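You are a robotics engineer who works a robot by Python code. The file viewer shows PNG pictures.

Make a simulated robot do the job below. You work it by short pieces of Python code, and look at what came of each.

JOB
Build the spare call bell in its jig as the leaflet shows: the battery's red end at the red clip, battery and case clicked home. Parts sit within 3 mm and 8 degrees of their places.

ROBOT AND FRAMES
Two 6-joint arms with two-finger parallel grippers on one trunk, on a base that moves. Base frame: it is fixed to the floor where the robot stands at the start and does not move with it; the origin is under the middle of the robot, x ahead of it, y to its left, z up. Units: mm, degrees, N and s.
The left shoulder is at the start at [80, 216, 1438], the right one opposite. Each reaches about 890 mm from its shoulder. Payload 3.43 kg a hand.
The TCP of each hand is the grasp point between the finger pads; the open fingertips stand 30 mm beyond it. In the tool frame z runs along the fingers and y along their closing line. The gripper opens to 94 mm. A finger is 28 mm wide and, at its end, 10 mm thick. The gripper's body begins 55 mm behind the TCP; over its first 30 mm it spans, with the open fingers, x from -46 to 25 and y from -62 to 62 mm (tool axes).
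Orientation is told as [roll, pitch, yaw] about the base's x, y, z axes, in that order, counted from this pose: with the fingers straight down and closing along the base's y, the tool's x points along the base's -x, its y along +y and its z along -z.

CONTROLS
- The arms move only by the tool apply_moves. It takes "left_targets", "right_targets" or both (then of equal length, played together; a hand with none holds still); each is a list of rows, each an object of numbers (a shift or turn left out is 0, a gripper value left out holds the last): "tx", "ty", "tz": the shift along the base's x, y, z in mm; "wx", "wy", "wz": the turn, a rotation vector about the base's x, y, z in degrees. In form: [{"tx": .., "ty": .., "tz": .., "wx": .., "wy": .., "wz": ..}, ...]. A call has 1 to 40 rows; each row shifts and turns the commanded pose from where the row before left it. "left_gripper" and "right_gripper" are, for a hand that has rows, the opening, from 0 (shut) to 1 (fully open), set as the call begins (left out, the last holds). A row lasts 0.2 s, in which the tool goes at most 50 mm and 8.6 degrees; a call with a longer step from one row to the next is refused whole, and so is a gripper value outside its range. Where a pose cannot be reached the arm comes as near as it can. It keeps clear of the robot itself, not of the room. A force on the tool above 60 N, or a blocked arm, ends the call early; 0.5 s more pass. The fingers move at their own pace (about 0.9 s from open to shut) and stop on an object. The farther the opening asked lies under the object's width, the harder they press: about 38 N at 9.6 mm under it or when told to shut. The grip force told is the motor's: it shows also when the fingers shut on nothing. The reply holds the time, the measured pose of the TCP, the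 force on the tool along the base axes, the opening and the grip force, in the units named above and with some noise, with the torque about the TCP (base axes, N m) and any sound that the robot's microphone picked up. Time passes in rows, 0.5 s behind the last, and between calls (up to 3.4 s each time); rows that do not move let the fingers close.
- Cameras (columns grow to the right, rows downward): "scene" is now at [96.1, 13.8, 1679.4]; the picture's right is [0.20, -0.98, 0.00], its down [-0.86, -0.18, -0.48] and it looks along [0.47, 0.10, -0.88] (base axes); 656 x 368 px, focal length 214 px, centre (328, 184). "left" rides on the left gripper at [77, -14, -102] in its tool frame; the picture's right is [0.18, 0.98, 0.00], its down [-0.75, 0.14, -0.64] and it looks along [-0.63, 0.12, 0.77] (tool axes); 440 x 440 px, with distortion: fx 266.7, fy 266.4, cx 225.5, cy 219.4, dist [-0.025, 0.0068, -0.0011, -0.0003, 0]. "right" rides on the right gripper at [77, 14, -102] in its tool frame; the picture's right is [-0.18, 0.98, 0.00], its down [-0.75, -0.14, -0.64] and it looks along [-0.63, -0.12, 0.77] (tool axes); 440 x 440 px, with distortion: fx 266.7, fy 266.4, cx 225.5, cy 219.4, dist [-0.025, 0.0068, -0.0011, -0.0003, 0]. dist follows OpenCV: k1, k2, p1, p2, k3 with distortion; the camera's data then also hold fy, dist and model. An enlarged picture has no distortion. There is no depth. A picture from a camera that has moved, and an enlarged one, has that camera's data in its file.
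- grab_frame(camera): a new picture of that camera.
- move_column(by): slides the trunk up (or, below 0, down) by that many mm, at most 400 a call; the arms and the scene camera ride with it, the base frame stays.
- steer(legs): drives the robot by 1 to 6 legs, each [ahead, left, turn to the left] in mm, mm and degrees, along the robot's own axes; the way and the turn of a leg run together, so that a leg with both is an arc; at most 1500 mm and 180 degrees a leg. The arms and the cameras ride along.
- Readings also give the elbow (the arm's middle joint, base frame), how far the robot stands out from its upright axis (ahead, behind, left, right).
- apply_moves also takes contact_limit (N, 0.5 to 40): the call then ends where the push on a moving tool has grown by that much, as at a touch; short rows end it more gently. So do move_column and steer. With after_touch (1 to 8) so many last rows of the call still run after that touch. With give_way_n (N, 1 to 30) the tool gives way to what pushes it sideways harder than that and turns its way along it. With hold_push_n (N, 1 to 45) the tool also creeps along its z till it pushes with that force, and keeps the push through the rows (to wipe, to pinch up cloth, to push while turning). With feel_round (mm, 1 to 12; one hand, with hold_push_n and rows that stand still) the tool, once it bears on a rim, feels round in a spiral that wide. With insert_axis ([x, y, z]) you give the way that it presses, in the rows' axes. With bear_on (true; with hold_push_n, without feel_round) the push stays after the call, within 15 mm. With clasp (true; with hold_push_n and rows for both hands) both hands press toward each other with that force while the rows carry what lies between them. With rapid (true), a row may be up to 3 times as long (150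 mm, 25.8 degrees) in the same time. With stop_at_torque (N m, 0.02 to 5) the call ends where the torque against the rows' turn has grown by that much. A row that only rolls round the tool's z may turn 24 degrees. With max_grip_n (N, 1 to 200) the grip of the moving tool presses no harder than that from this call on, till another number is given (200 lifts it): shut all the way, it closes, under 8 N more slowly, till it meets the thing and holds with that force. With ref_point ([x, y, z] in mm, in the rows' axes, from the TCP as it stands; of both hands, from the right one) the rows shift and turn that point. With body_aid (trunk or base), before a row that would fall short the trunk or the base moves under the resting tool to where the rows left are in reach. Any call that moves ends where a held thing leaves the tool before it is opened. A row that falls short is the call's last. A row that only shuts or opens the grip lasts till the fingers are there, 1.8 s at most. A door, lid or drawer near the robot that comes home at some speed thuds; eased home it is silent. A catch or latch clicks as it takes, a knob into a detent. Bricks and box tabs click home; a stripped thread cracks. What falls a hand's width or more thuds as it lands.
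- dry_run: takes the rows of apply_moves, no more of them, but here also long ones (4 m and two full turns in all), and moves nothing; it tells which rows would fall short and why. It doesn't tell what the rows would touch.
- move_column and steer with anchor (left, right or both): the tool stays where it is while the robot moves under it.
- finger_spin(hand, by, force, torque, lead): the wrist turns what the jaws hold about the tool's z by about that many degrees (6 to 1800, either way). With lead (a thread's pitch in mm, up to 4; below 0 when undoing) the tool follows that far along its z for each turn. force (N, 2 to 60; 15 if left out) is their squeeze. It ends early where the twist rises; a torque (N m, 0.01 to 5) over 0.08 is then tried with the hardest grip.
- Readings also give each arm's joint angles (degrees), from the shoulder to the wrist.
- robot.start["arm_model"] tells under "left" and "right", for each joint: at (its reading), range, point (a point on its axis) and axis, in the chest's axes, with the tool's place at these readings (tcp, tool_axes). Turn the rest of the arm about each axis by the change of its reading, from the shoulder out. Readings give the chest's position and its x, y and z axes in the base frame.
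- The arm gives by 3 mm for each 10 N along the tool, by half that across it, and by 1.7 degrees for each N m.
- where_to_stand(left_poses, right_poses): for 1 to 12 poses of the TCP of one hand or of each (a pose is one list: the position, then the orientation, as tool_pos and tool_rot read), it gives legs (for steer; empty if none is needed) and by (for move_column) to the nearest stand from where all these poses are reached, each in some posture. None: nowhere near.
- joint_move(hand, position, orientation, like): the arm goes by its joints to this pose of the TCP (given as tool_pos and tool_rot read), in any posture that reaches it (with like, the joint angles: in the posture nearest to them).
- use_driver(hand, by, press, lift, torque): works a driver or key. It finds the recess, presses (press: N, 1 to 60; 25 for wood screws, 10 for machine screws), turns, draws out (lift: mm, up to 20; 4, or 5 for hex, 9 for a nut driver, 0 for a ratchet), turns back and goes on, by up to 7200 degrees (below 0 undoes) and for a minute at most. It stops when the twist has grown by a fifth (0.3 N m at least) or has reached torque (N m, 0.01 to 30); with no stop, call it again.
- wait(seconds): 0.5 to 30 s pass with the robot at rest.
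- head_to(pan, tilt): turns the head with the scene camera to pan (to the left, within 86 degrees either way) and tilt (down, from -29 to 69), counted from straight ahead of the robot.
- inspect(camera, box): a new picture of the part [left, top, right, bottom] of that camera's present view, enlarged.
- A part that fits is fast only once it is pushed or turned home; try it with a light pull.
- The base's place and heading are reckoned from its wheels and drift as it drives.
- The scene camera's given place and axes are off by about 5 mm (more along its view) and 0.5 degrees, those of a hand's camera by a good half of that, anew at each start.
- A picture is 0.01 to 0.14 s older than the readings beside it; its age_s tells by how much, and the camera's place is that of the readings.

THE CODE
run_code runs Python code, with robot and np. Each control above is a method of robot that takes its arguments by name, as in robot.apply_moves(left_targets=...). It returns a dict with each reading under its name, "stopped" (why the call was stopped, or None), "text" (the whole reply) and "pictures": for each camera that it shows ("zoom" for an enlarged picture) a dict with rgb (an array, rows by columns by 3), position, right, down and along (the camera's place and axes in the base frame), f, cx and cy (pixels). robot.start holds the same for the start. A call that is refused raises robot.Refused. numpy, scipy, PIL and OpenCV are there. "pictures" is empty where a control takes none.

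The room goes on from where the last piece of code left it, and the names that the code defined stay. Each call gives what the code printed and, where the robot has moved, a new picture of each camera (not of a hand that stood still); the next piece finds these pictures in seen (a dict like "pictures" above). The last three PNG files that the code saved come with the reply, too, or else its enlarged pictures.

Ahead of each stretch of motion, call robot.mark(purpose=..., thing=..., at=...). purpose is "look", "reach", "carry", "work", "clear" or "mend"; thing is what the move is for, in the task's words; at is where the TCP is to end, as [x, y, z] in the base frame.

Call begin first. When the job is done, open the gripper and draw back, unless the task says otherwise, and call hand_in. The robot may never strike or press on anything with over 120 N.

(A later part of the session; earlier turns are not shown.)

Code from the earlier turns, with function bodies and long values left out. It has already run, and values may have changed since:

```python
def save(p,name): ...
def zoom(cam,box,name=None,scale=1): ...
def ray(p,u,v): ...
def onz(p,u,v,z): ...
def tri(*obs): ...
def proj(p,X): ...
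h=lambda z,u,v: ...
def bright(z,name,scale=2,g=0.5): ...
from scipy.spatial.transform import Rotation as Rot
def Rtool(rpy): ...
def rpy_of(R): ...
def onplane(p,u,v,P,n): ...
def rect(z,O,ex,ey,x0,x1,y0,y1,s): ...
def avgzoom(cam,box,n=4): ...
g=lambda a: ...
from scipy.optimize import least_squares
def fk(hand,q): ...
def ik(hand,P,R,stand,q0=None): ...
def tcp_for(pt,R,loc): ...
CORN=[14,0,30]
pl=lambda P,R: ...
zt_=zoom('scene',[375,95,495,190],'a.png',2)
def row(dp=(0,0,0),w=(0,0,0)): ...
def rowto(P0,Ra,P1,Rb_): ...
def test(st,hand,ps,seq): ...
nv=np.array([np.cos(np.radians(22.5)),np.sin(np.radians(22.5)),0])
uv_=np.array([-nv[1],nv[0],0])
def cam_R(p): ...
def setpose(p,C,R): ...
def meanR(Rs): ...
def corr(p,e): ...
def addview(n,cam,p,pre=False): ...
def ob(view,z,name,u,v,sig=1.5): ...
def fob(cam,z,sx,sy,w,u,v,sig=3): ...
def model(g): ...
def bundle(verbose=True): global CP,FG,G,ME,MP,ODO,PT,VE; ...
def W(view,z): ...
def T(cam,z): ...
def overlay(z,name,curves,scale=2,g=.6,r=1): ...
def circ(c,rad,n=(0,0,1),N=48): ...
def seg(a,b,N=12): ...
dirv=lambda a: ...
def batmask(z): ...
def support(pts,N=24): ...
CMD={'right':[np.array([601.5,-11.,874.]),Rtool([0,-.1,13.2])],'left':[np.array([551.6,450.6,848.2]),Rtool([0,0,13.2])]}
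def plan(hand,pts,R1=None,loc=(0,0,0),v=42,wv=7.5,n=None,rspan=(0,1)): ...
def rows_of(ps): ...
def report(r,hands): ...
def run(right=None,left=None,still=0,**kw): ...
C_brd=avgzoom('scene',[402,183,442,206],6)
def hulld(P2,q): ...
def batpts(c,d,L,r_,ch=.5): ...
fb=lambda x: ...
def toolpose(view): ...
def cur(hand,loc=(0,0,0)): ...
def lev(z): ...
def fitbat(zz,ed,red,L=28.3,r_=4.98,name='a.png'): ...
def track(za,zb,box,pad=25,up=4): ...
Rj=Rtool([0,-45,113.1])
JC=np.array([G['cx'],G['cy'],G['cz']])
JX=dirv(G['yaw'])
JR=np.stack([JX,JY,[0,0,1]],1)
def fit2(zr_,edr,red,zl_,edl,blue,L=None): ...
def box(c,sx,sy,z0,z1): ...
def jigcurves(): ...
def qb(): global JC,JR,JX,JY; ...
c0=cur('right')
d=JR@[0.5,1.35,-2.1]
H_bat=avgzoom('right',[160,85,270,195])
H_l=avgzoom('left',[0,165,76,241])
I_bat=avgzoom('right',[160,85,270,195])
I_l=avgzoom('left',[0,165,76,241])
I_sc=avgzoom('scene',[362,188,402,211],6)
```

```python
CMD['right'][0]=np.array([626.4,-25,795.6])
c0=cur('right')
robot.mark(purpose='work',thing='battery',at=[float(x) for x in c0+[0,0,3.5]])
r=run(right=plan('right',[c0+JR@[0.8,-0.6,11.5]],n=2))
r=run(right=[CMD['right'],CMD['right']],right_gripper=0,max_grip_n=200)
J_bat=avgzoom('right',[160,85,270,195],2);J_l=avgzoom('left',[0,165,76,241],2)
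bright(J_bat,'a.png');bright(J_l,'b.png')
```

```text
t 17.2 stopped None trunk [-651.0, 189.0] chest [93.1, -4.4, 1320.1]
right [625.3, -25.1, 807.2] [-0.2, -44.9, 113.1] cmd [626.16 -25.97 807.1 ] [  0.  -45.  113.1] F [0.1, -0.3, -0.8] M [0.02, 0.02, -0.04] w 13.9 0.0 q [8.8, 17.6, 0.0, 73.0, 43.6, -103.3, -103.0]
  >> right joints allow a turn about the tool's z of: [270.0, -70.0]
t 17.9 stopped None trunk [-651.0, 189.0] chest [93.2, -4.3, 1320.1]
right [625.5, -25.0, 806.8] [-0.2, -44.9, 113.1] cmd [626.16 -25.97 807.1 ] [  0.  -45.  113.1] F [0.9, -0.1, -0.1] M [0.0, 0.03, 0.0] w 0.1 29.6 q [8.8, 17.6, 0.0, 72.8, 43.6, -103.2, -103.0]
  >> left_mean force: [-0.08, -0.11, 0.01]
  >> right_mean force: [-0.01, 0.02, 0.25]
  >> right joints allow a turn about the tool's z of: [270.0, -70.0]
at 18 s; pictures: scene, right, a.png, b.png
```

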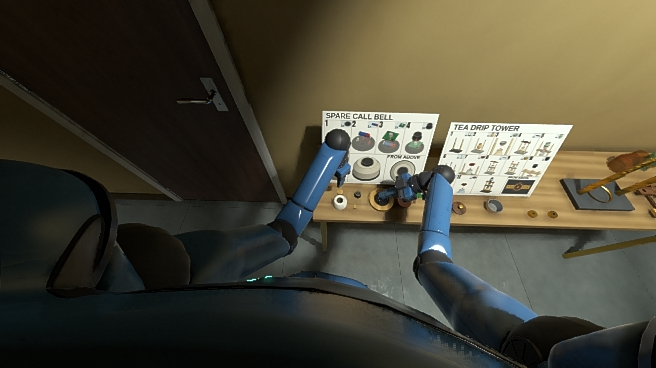

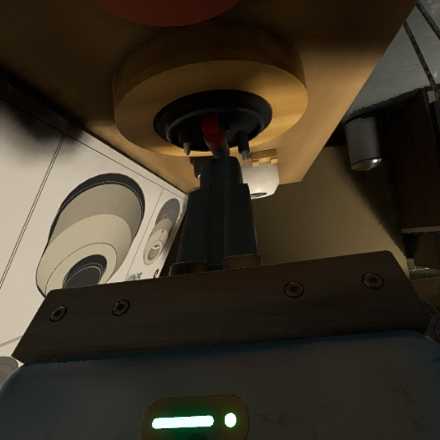

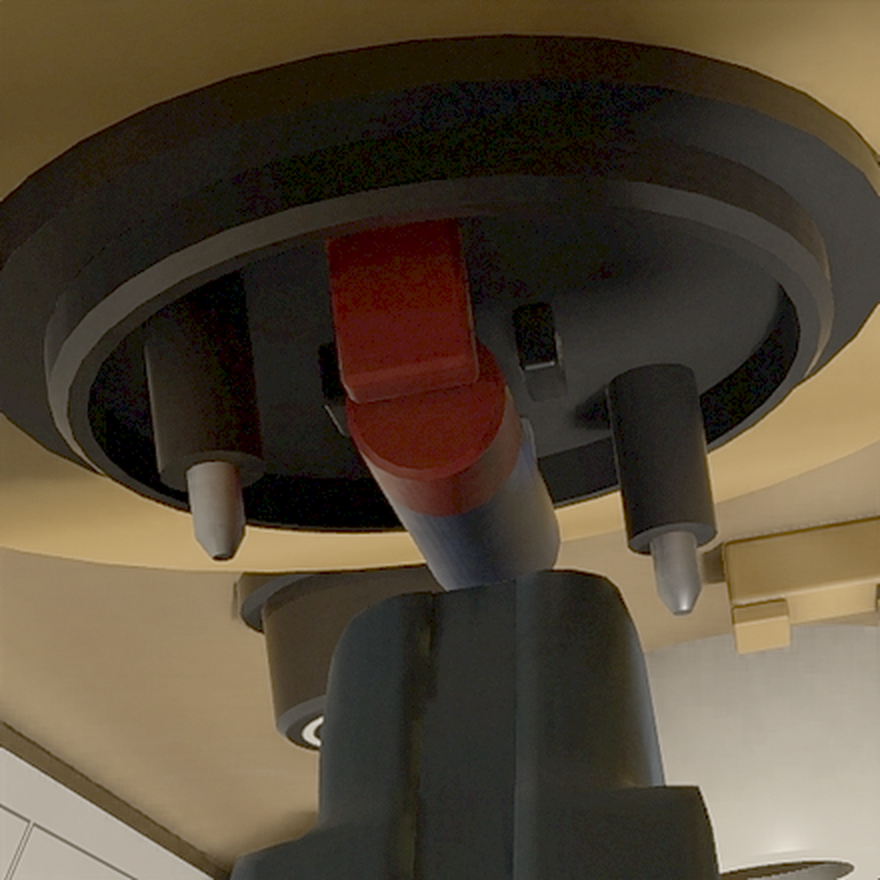

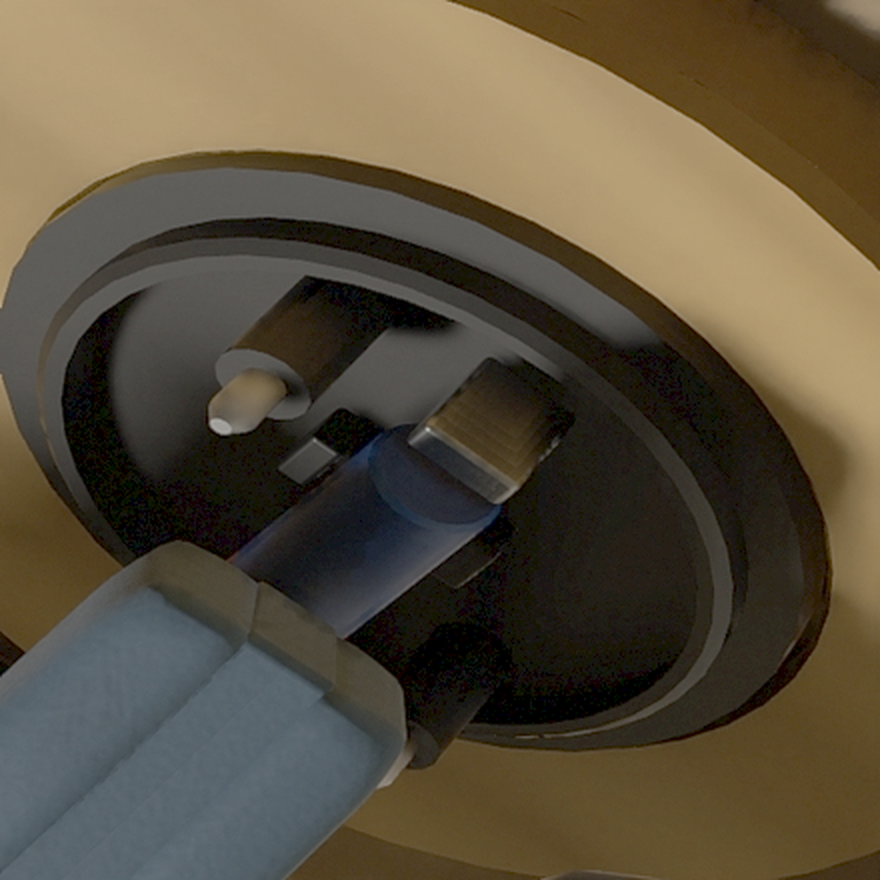

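```python
c0=cur('right')
ps=[(c0+[0,0,-dz],Rj) for dz in (0,3,5.5,7.5,9.5,11.5,13)]
r=run(right=ps,contact_limit=25)
K_bat=avgzoom('right',[160,85,270,195],2);K_l=avgzoom('left',[0,165,76,241],2)
bright(K_bat,'a.png');bright(K_l,'b.png')
```

```text
t 19.6 stopped None trunk [-651.0, 189.0] chest [93.0, -4.0, 1320.1]
right [626.4, -26.0, 798.6] [-0.5, -45.3, 113.3] cmd [626.16 -25.97 794.1 ] [  0.  -45.  113.1] F [-0.2, -0.9, 10.7] M [0.08, 0.07, -0.01] w 0.1 30.1 q [8.8, 18.0, 0.0, 70.7, 43.6, -101.9, -104.4]
  >> right joints allow a turn about the tool's z of: [270.0, -60.0]
  >> heard: snap
at 20 s; pictures: scene, right, a.png, b.png
```

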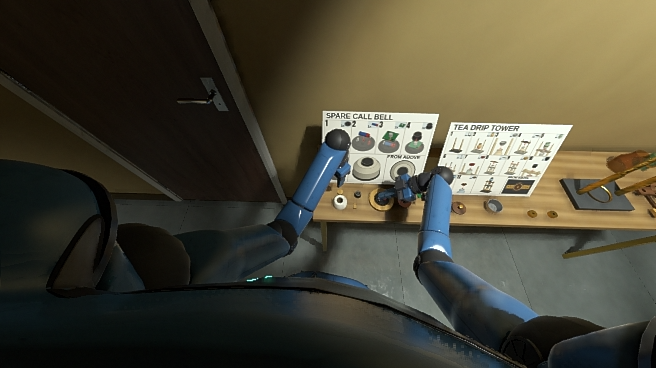

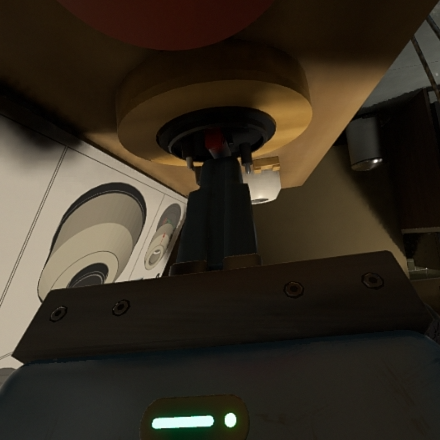

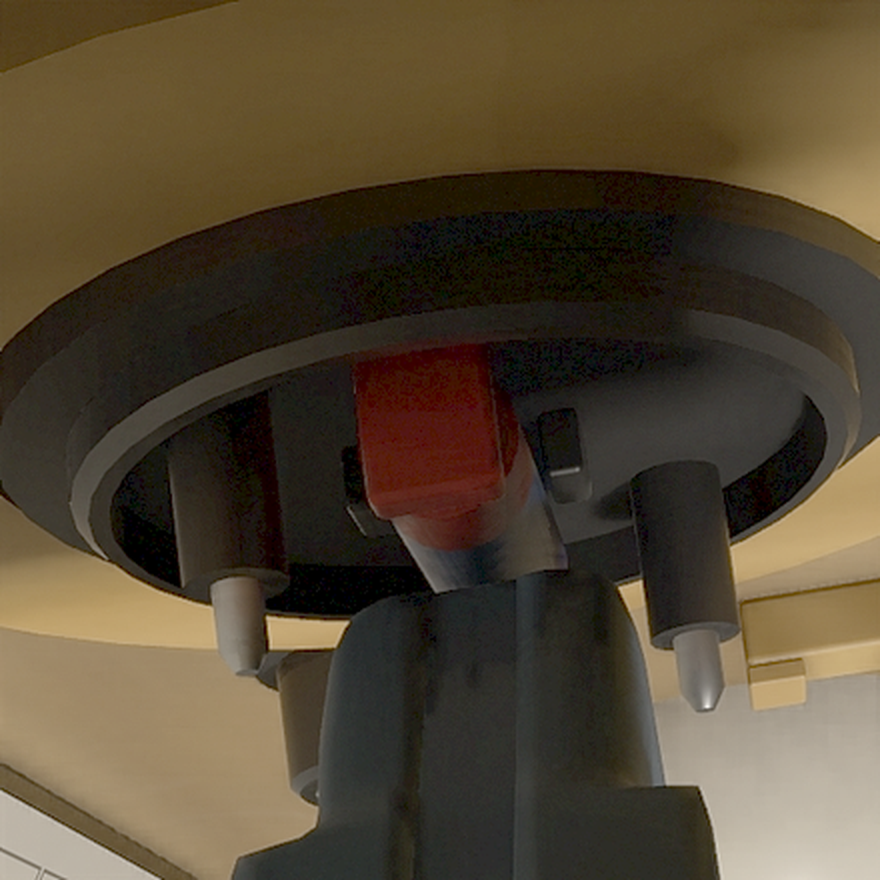

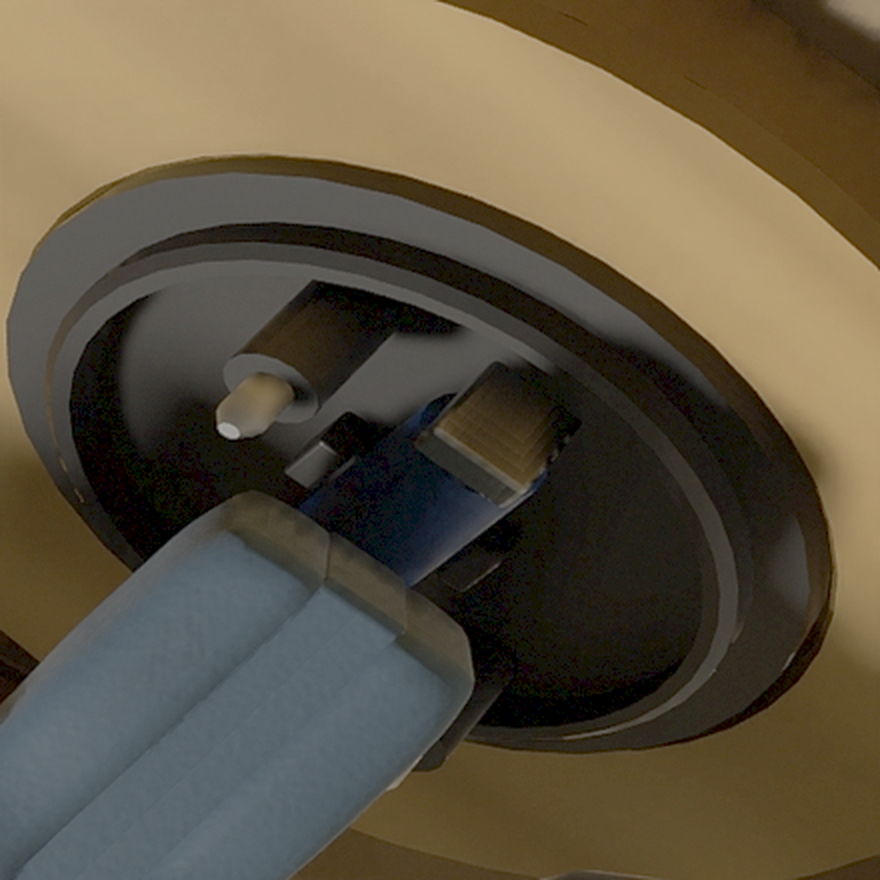

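```python
ZT=PT['batred'][2]-5;print('table',ZT)
zs=W('SC',C_brd);hA=onz(*h(zs,751,458),ZT+1.2);hB=onz(*h(zs,506,273),ZT+1.2);BC=(hA+hB)/2;by=np.degrees(np.arctan2(*(hB-hA)[1::-1]));print(hA,hB,BC,by,np.linalg.norm(hB-hA))
tl=onplane(*h(W('S0',zt_),344,138),PT['tea'],uv_);print(tl,PT['tea'],np.degrees(np.arctan2((tl-PT['tea'])@nv,tl[2]-PT['tea'][2])))
Rp=Rtool([0,0,by]);TIP=[0,0,30]
t0=cur('right',TIP);hov=np.array([BC[0],BC[1],ZT+30])
ps=plan('right',[t0+[0,0,50],hov+[0,0,55]-10*nv,hov],Rp,TIP,rspan=(.08,.88))
def body(P,R):
    g=[[x,y,z] for x in np.linspace(-30,30,7) for y in np.linspace(-53,53,11) for z in (-55,-90,-125)]
    return P+np.array(g)@R.T
sl=(tl-PT['tea']);sl/=np.linalg.norm(sl);nn=np.cross(sl,uv_);nn*=np.sign(nn[2])
for P,R in ps:
    B=body(P,R)-PT['tea'];dn=B@nn;du=B@uv_;dist=np.where(du<0,dn,np.hypot(np.maximum(dn,0),du))
    print((P+R@CORN).round(0),rpy_of(R).round(0),dist.min().round(1))
print(robot.dry_run(right_targets=rows_of(ps))['text'])
```

```text
table 738.8501594378336
[ 714.7  -179.98  740.05] [ 728.23 -144.12  740.05] [ 721.46 -162.05  740.05] 69.32483880759541 38.329527346519804
[ 878.38 -132.78 1001.47] [ 736.22 -191.66  743.92] 30.856678813676464
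[622. -16. 763.] [  0. -45. 113.] 97.9
[622. -16. 768.] [  0. -45. 113.] 98.6
[624. -19. 775.] [  0. -45. 113.] 98.0
[627. -26. 783.] [  2. -41. 108.] 100.6
[633. -39. 791.] [  3. -37. 103.] 101.7
[642. -55. 798.] [  4. -32.  98.] 100.7
[653. -76. 803.] [  5. -27.  93.] 91.2
[666. -99. 805.] [  5. -21.  88.] 77.5
[ 679. -121.  805.] [  4. -16.  84.] 67.6
[ 690. -141.  802.] [  3. -11.  79.] 59.5
[ 700. -156.  796.] [ 2. -6. 75.] 48.0
[ 707. -167.  790.] [ 1. -2. 71.] 36.5
[ 712. -173.  782.] [ 0.  0. 69.] 27.2
[ 715. -175.  774.] [ 0.  0. 69.] 20.9
[ 717. -175.  769.] [ 0.  0. 69.] 17.6
every row is in reach
at 20 s; pictures: scene
```

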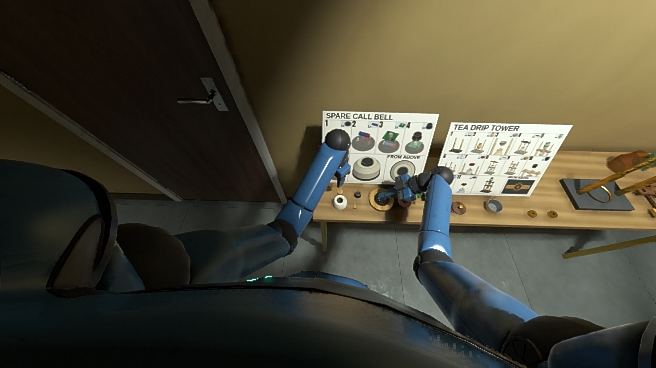

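```python
ps=plan('right',[t0+[0,0,35],t0+[0,0,55],hov+[0,0,55]-10*nv,hov],Rp,TIP,rspan=(.1,.92))
robot.mark(purpose='reach',thing='circuit board',at=[float(BC[0]),float(BC[1]),float(ZT+34.5)])
r=run(right=ps,right_gripper=0.26);rM=r
M_brd=avgzoom('right',[170,120,270,220]);bright(M_brd,'a.png',2,.7)
M_l=avgzoom('left',[0,165,76,241]);overlay(W('LF',M_l),'b.png',[batpts(JC+[0,0,5],JX,27.7,5)]+jigcurves(),g=.5)
M_sc=avgzoom('scene',[362,188,402,211],6);bright(M_sc,'c.png',2,.6)
```

```text
t 22.8 stopped None trunk [-651.0, 189.0] chest [92.9, -4.5, 1319.4]
right [721.6, -163.5, 798.4] [0.2, -0.2, 69.5] cmd [ 721.46 -162.05  798.85] [ 0.    0.   69.32] F [-0.1, -0.8, -0.4] M [-0.01, 0.01, 0.04] w 24.0 0.0 q [9.5, 24.3, 0.0, 72.0, 0.2, -96.5, -65.7]
  >> right joints allow a turn about the tool's z of: [230.0, -100.0]
at 23 s; pictures: scene, right, a.png, b.png, c.png
```

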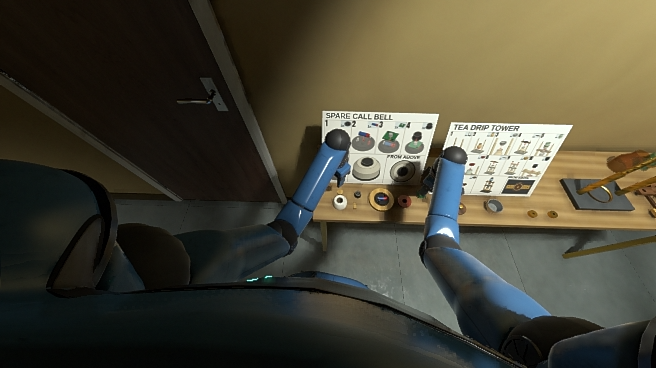

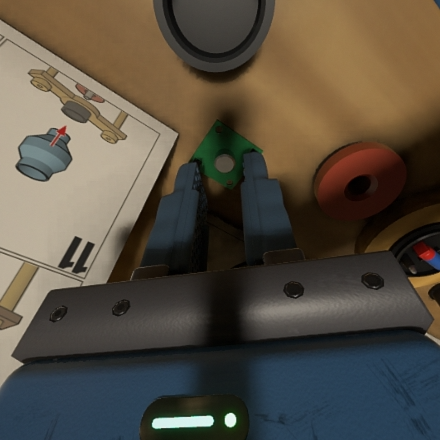

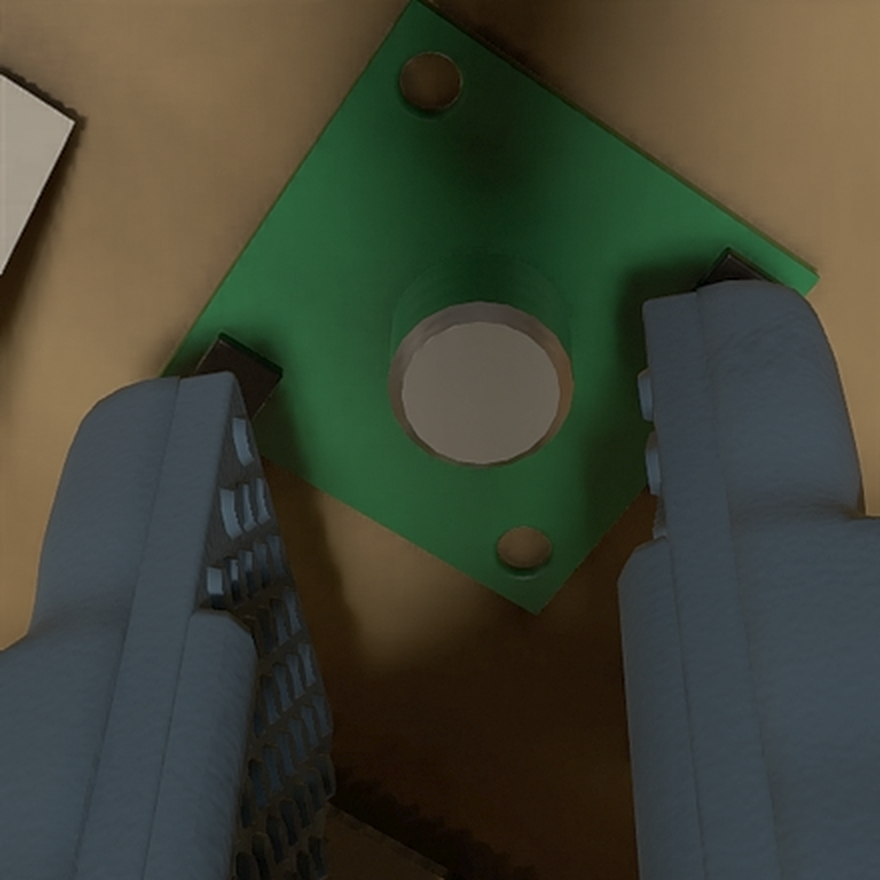

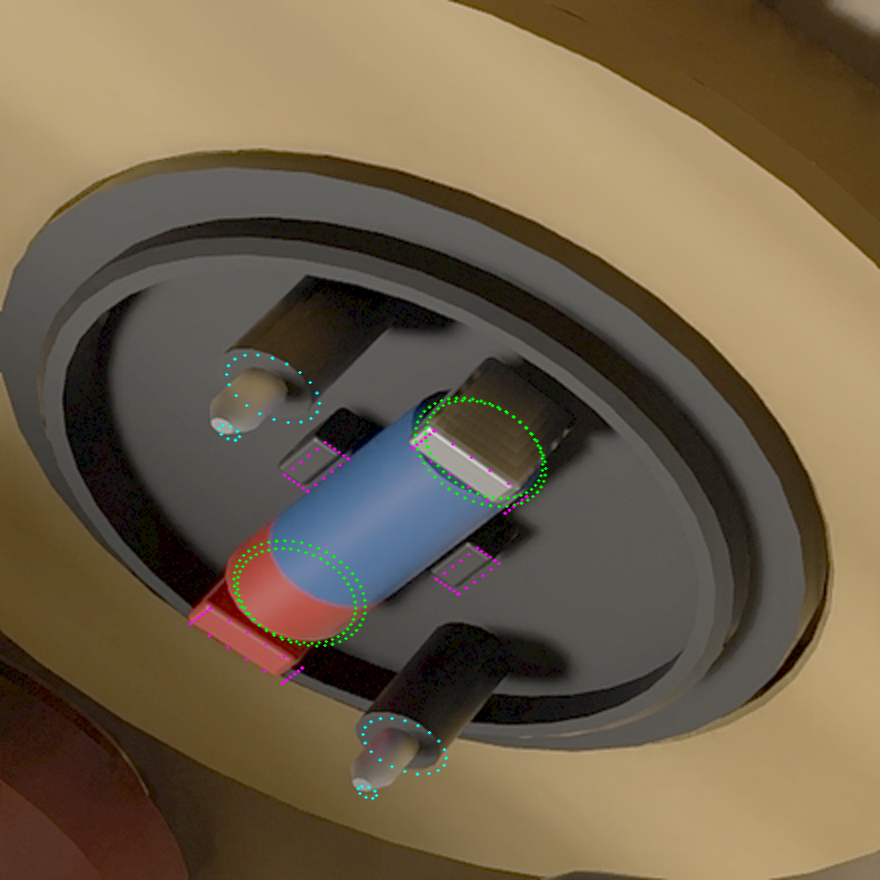

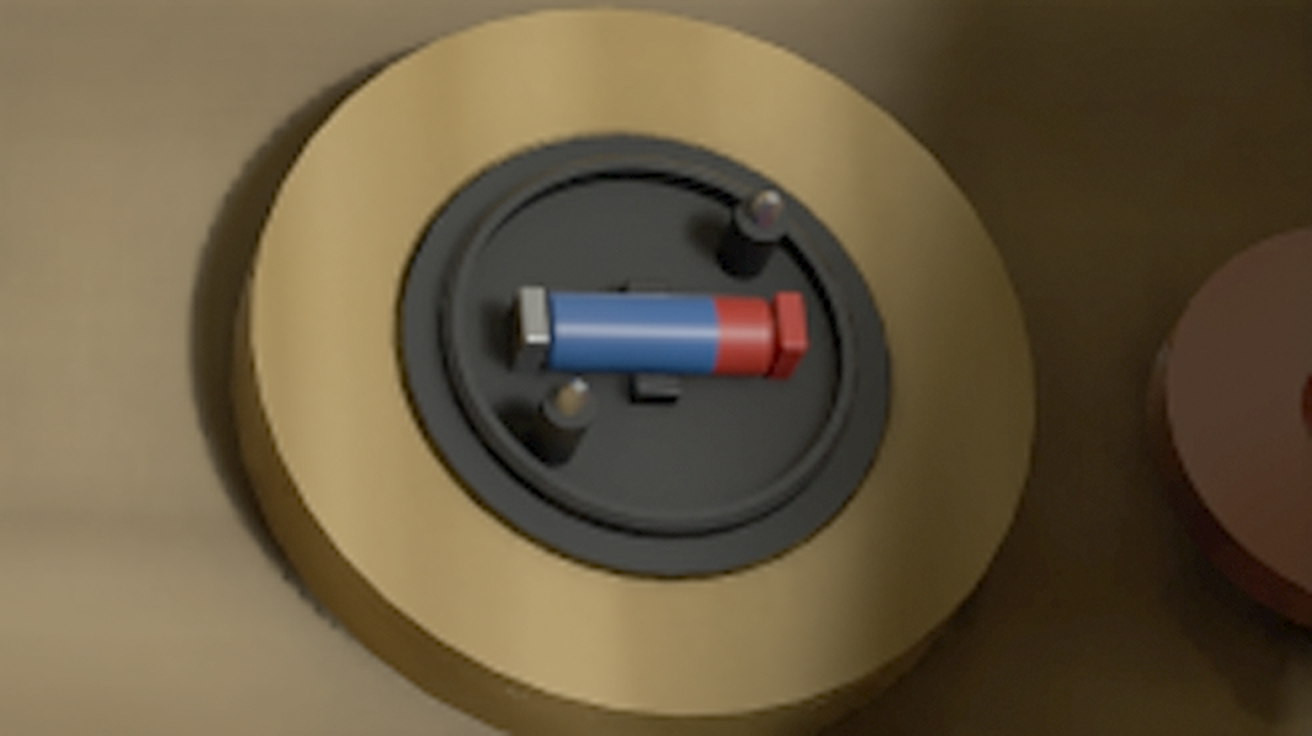

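```python
addview('RM','right',M_brd)
for k,uv in dict(hA=(431,84),hB=(523.5,551),sw=(481,392),tea=(75,122)).items(): ob('RM',M_brd,k,*uv,2)
fob('right',M_brd,1,-1,24,233,370,2);fob('right',M_brd,1,1,24,641,301,2)
qb()
for k in ('hA','hB','sw','tea','batred'): print(k,PT[k])
P,R=toolpose('RM');print(P,rpy_of(R));BC=(PT['hA']+PT['hB'])/2;by=np.degrees(np.arctan2(*(PT['hB']-PT['hA'])[1::-1]))
print('delta',BC-(P+R@TIP),PT['sw']-(P+R@TIP),by,np.linalg.norm(PT['hB']-PT['hA']))
z=W('RM',M_brd)
overlay(z,'a.png',[np.vstack([circ(PT[k],2.2,N=20) for k in ('hA','hB')]),circ(BC,6.5),circ([BC[0],BC[1],PT['sw'][2]],5.6)]);
```

```text
cost 54.73136584517505 101 15
{'cx': (621.17, 0.48), 'cy': (-15.55, 0.5), 'cz': (756.75, 0.66), 'yaw': (-66.88, 0.19), 'px': (13.51, 0.07), 'py': (13.6, 0.06), 'hpin': (17.78, 0.24), 'hpost': (12.0, 0.23), 'xc': (16.32, 0.07), 'hc': (10.02, 0.24), 'yg': (6.72, 0.06), 'hg': (4.44, 0.24)}
hA [ 713.44 -179.91  740.81]
hB [ 727.14 -144.24  740.78]
sw [ 720.29 -161.98  749.67]
tea [ 734.56 -191.46  745.11]
batred [468.51 182.55 743.76]
[ 720.45 -162.36  797.51] [ 0.17 -0.17 69.46]
delta [ -0.11   0.17 -26.71] [ -0.11   0.26 -17.84] 68.99812189332823 38.205044189623294
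at 23 s; pictures: a.png
```

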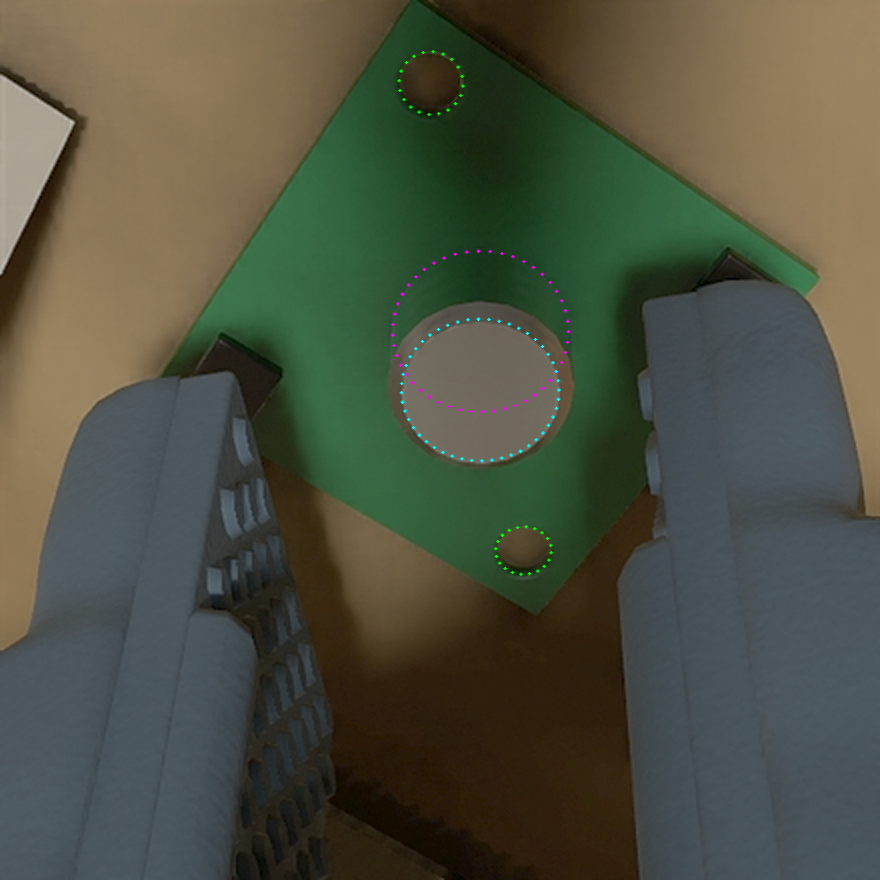

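```python
c0=cur('right')
r=run(right=plan('right',[c0+[-.1,.2,-23.7]],n=4),contact_limit=5)
if not r['stopped']:
    r=run(right=[CMD['right'],CMD['right']],right_gripper=0,max_grip_n=15)
N_brd=avgzoom('right',[170,130,270,230]);bright(N_brd,'a.png',2,.6)
```

```text
t 24.1 stopped None trunk [-651.0, 189.0] chest [92.9, -4.5, 1319.4]
right [721.2, -162.7, 774.9] [0.2, -0.2, 69.6] cmd [ 721.36 -161.85  775.15] [ 0.    0.   69.32] F [-0.8, 0.4, 0.1] M [0.05, -0.03, 0.03] w 24.0 0.3 q [9.5, 24.3, 0.0, 68.0, 0.2, -92.4, -65.7]
  >> right joints allow a turn about the tool's z of: [230.0, -100.0]
t 25.3 stopped None trunk [-651.0, 189.0] chest [92.8, -4.5, 1319.4]
right [722.7, -162.0, 775.5] [0.2, -0.2, 69.6] cmd [ 721.36 -161.85  775.15] [ 0.    0.   69.32] F [-0.7, -0.3, 1.0] M [0.03, -0.01, 0.02] w 12.4 11.9 q [9.5, 24.5, 0.0, 67.7, 0.2, -92.4, -65.7]
  >> left_mean force: [0.06, 0.02, -0.01]
  >> right_mean force: [0.11, 0.06, 0.36]
  >> right joints allow a turn about the tool's z of: [230.0, -100.0]
at 25 s; pictures: scene, right, a.png
```

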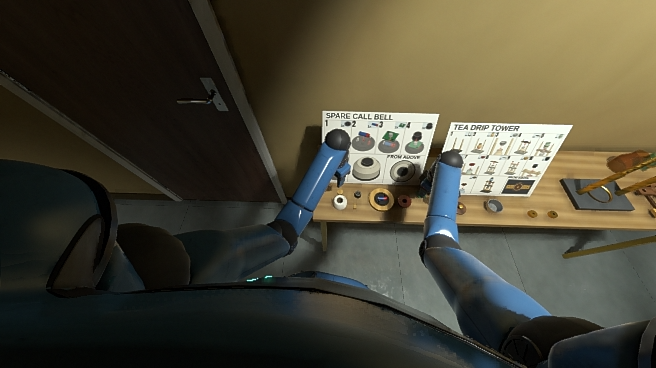

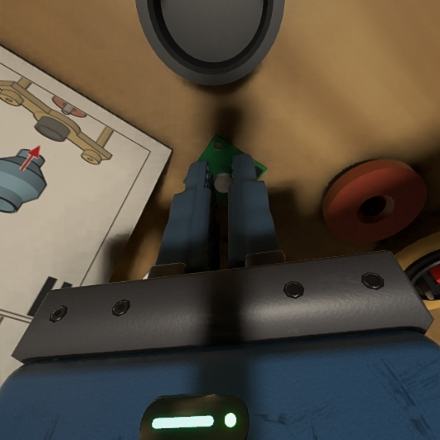

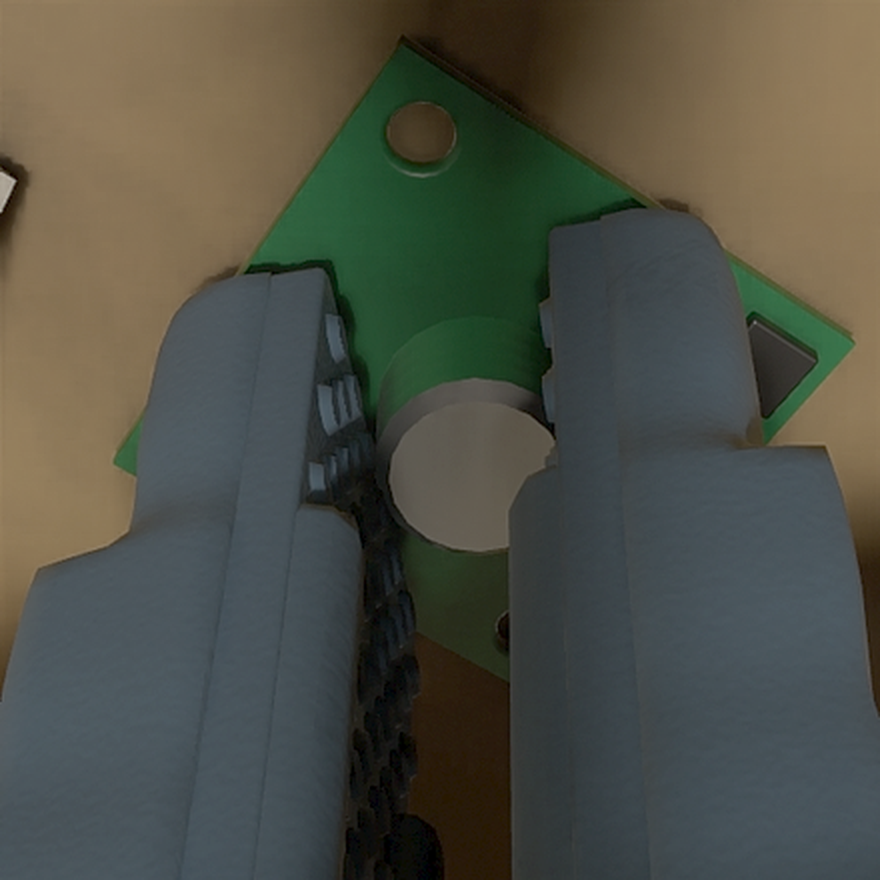

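```python
# board frame: x along holes (toward the camera side), z as the tool's; origin on top face
def brdpts(x):
    R=Rot.from_rotvec(np.radians(x[3:6])).as_matrix();q=x[6]
    return x[:3]+np.array([[q,0,0],[0,-q,0],[0,q,0],[19.13,0,0],[0,0,-8.9],[-19.13,0,0]])@R.T
def fitbrd(z,uv):
    zt=T('right',z);uv=np.array(uv)/2
    so=least_squares(lambda x:np.r_[(proj(zt,brdpts(x)[:5])-uv).ravel(),x[3:5]/1.,(x[2]-33)/1.],[0,0,33,0,0,0,25]);print('board in tool',so.x,np.abs(so.fun).max());return so.x
XB=fitbrd(N_brd,[(402,43),(113,464),(853,346),(421,138),(474,477)])
JC2=JC+JR@[0,-.7,0]
pyaw=G['yaw']+np.degrees(np.arctan2(G['py'],G['px']));print(pyaw)
Rq=Rtool([0,0,pyaw+XB[5]]);BL_=XB[:3]
b0=cur('right',BL_);hov=JC2+[0,0,25]+[0.8,0.3,1.2]
ps=plan('right',[b0+[0,0,55]-4*nv,(b0+hov)/2+[0,0,55]-12*nv,hov+[0,0,30],hov],Rq,BL_,rspan=(.1,.9))
for P,R in ps:
    B=body(P,R)-PT['tea'];dn=B@nn;du=B@uv_;dist=np.where(du<0,dn,np.hypot(np.maximum(dn,0),du))
    print((P+R@BL_).round(0),rpy_of(R).round(0),dist.min().round(1))
print(robot.dry_run(right_targets=rows_of(ps))['text'])
```

```text
board in tool [-0.08 -0.07 33.76  0.29 -0.53  0.45 25.03] 0.8364513319237972
-21.700336875500184
[ 721. -162.  741.] [ 0.  0. 69.] 6.3
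[ 721. -162.  746.] [ 0.  0. 69.] 8.9
[ 720. -161.  753.] [ 0.  0. 69.] 13.0
[ 718. -159.  760.] [ 0.  0. 69.] 18.5
[ 714. -155.  768.] [ 0.  0. 65.] 24.1
[ 709. -149.  776.] [ 0.  0. 59.] 31.3
[ 702. -141.  784.] [ 0.  0. 53.] 40.4
[ 695. -131.  790.] [ 0.  0. 46.] 52.0
[ 686. -119.  796.] [ 0.  0. 39.] 65.7
[ 676. -105.  801.] [ 0.  0. 32.] 80.8
[666. -91. 804.] [ 0.  0. 24.] 96.9
[657. -76. 806.] [ 0.  0. 17.] 113.2
[648. -62. 806.] [0. 0. 9.] 129.1
[640. -50. 805.] [0. 0. 2.] 144.0
[634. -39. 803.] [ 0.  0. -5.] 157.2
[629. -30. 800.] [  0.   0. -11.] 168.3
[626. -23. 797.] [  0.   0. -17.] 177.2
[623. -19. 793.] [  0.   0. -21.] 183.0
[622. -17. 789.] [  0.   0. -21.] 184.1
[621. -16. 786.] [  0.   0. -21.] 184.0
[621. -16. 783.] [  0.   0. -21.] 183.4
every row is in reach
at 25 s; pictures: scene
```

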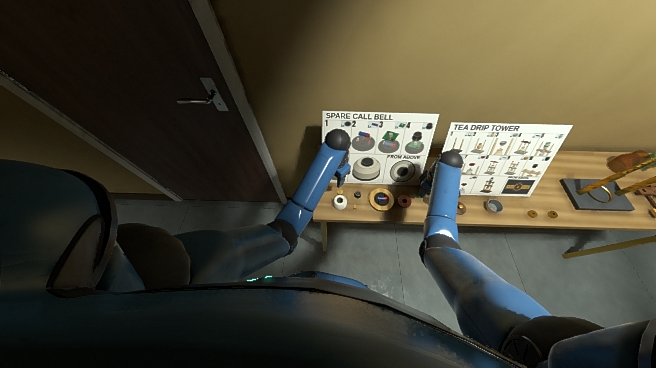

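```python
robot.mark(purpose='carry',thing='circuit board',at=[float(x) for x in tcp_for(JC2+[0,0,13.6],Rq,BL_)])
r=run(right=ps);rO=r
O_brd=avgzoom('right',[170,105,270,205]);bright(O_brd,'a.png',2,.5)
O_l=avgzoom('left',[0,165,76,241]);bright(O_l,'b.png')
O_sc=avgzoom('scene',[362,188,402,211],4);bright(O_sc,'c.png',2,.6)
```

```text
t 29.6 stopped None trunk [-651.0, 189.0] chest [92.8, -4.6, 1319.4]
right [619.7, -17.0, 815.9] [0.0, 0.2, -21.4] cmd [621.28 -15.44 816.71] [  0.     0.   -21.25] F [-1.0, 0.1, -0.4] M [0.0, -0.02, 0.02] w 12.2 13.6 q [-10.9, 13.7, 0.0, 91.0, 0.1, -104.9, 45.5]
  >> right joints allow a turn about the tool's z of: [120.0, -210.0]
at 30 s; pictures: scene, right, a.png, b.png, c.png
```

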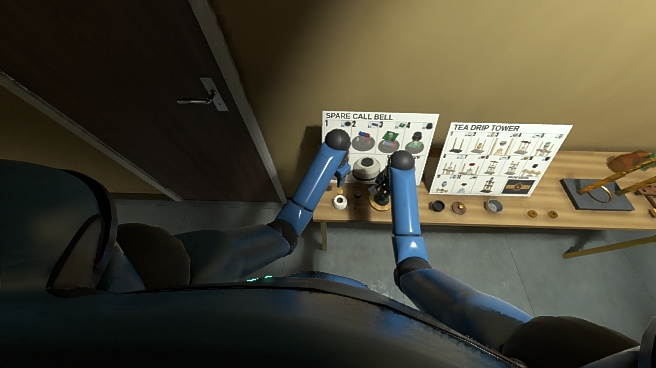

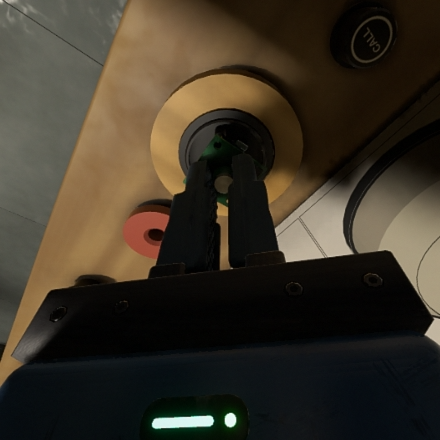

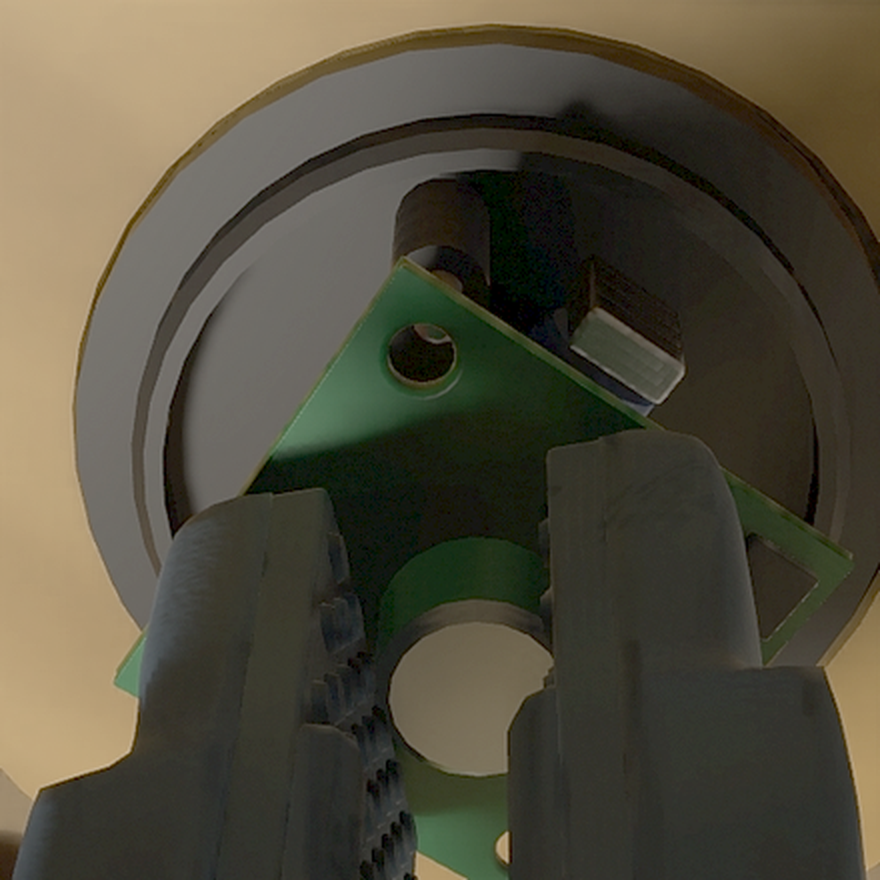

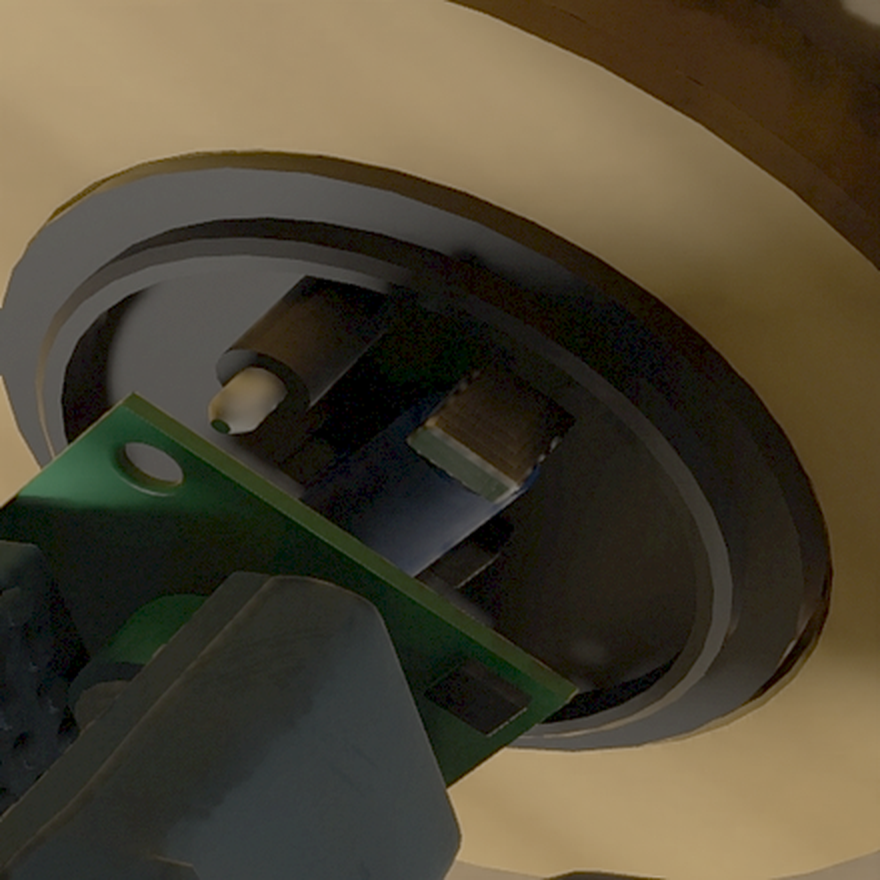

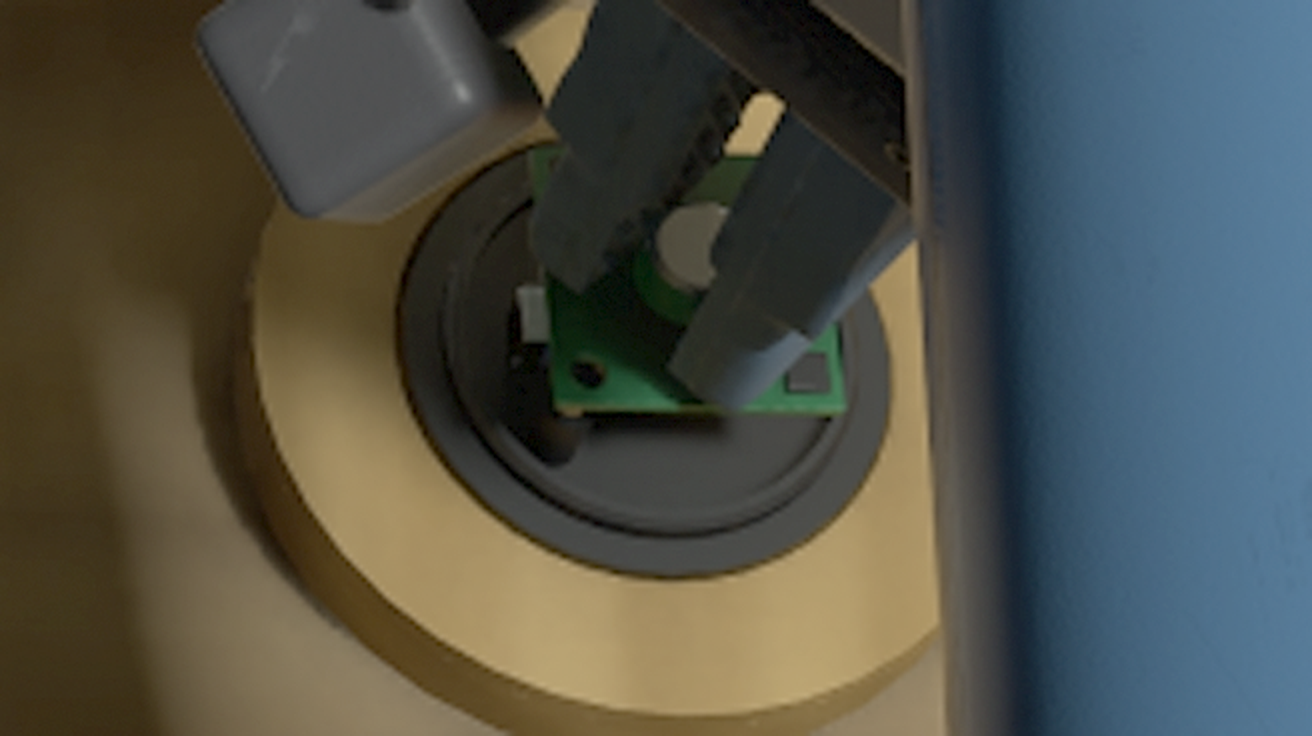

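```python
def anchor(z,cam,feats):
    z0=corr(z,ME[cam]);X=np.array([PT[k] if isinstance(k,str) else k for k,_ in feats]);uv=np.array([u for _,u in feats])/2
    so=least_squares(lambda e:np.r_[(proj(corr(z0,e),X)-uv).ravel()/.8,e/[1,1,1,.1,.1,.1]],np.zeros(6));print(cam,so.x,np.abs(so.fun[:-6]).max().round(2))
    return corr(z0,so.x)
aL=anchor(W('LF',O_l) if False else O_l,'left',[('pinN',(222,426)),('pinF',(363,785)),('grey',(463,463)),('red',(244,641))])
aS=anchor(O_sc,'scene',[('red',(792,320)),('grey',(535,313)),('pinF',(773,196)),('pinN',(577,383))])
aR=anchor(O_brd,'right',[('pinN',(437,333)),('grey',(627,355)),('postN',(442,287))])
J=lambda X:JR.T@(X-JC)
for nm,o in dict(hole=[h(aR,422,360),h(aL,149,467),h(aS,588,373)],c0=[h(aR,403,264),h(aL,124,402),h(aS,555,409)],c1=[h(aR,853,563),h(aL,566,701),h(aS,529,150)],c2=[h(aR,114,684),h(aS,846,412)]).items():
    X,e=tri(*o);print(nm,J(X),np.round(e,2))
C,Rm=MP['right'];Rt=cam_R(aR)@Rm.T;Pt=aR['position']-Rt@C
print([J(Pt+Rt@p) for p in brdpts(XB)],J(Pt+Rt@XB[:3]),rpy_of(Rt))
```

```text
left [ 1.1  -0.19  0.15 -0.02 -0.    0.06] 1.15
scene [-0.01 -0.16  0.05  0.03 -0.02 -0.02] 1.0
right [ 0.52  0.77 -0.01 -0.06  0.01  0.03] 3.68
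hole [-13.84 -15.05  24.82] [0.22 0.13 0.31]
c0 [-18.08 -19.47  24.42] [0.36 0.44 0.75]
c1 [-18.66  15.76  25.24] [0.19 0.19 0.38]
c2 [ 18.1  -18.97  23.76] [0.3 0.3]
[array([-18.29, -19.34,  25.46]), array([ 17.11, -19.22,  25.8 ]), array([-18.41,  16.06,  25.48]), array([-14.13, -15.15,  25.5 ]), array([-0.74, -1.58, 34.54]), array([12.83, 11.99, 25.77])] [-0.65 -1.58 25.64] [ -0.08   0.13 -21.24]
at 30 s; pictures: none, as the robot has not moved
```

```python
c0=cur('right');d=JR@[0.4,1.55,-4.5]
r=run(right=plan('right',[c0+d],n=2),contact_limit=3)
P_brd=avgzoom('right',[170,105,270,205]);P_l=avgzoom('left',[0,165,76,241]);P_sc=avgzoom('scene',[362,188,402,211],4)
def brdc(z): 
    cs=[JC+JR@[a*17.7,b*17.7,z] for a,b in ((1,1),(1,-1),(-1,-1),(-1,1),(1,1))]
    return [np.vstack([seg(a,b,10) for a,b in zip(cs,cs[1:])]+[circ(JC+JR@[sg*13.55,sg*13.55,z],2.15,N=12) for sg in (1,-1)])]
bright(P_brd,'a.png');overlay(setpose(P_l,aL['position'],cam_R(aL)),'b.png',brdc(20.6),g=.5);overlay(setpose(P_sc,aS['position'],cam_R(aS)),'c.png',brdc(20.6));
```

```text
t 30.5 stopped None trunk [-651.0, 189.0] chest [92.8, -4.5, 1319.4]
right [623.5, -15.5, 811.3] [-0.1, 0.0, -21.2] cmd [622.86 -15.2  812.21] [  0.     0.   -21.25] F [-0.3, 0.0, 0.7] M [0.01, -0.01, -0.03] w 12.2 14.4 q [-10.9, 14.0, 0.0, 89.7, 0.1, -103.8, 45.4]
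  >> right joints allow a turn about the tool's z of: [120.0, -210.0]
at 31 s; pictures: scene, right, a.png, b.png, c.png
```

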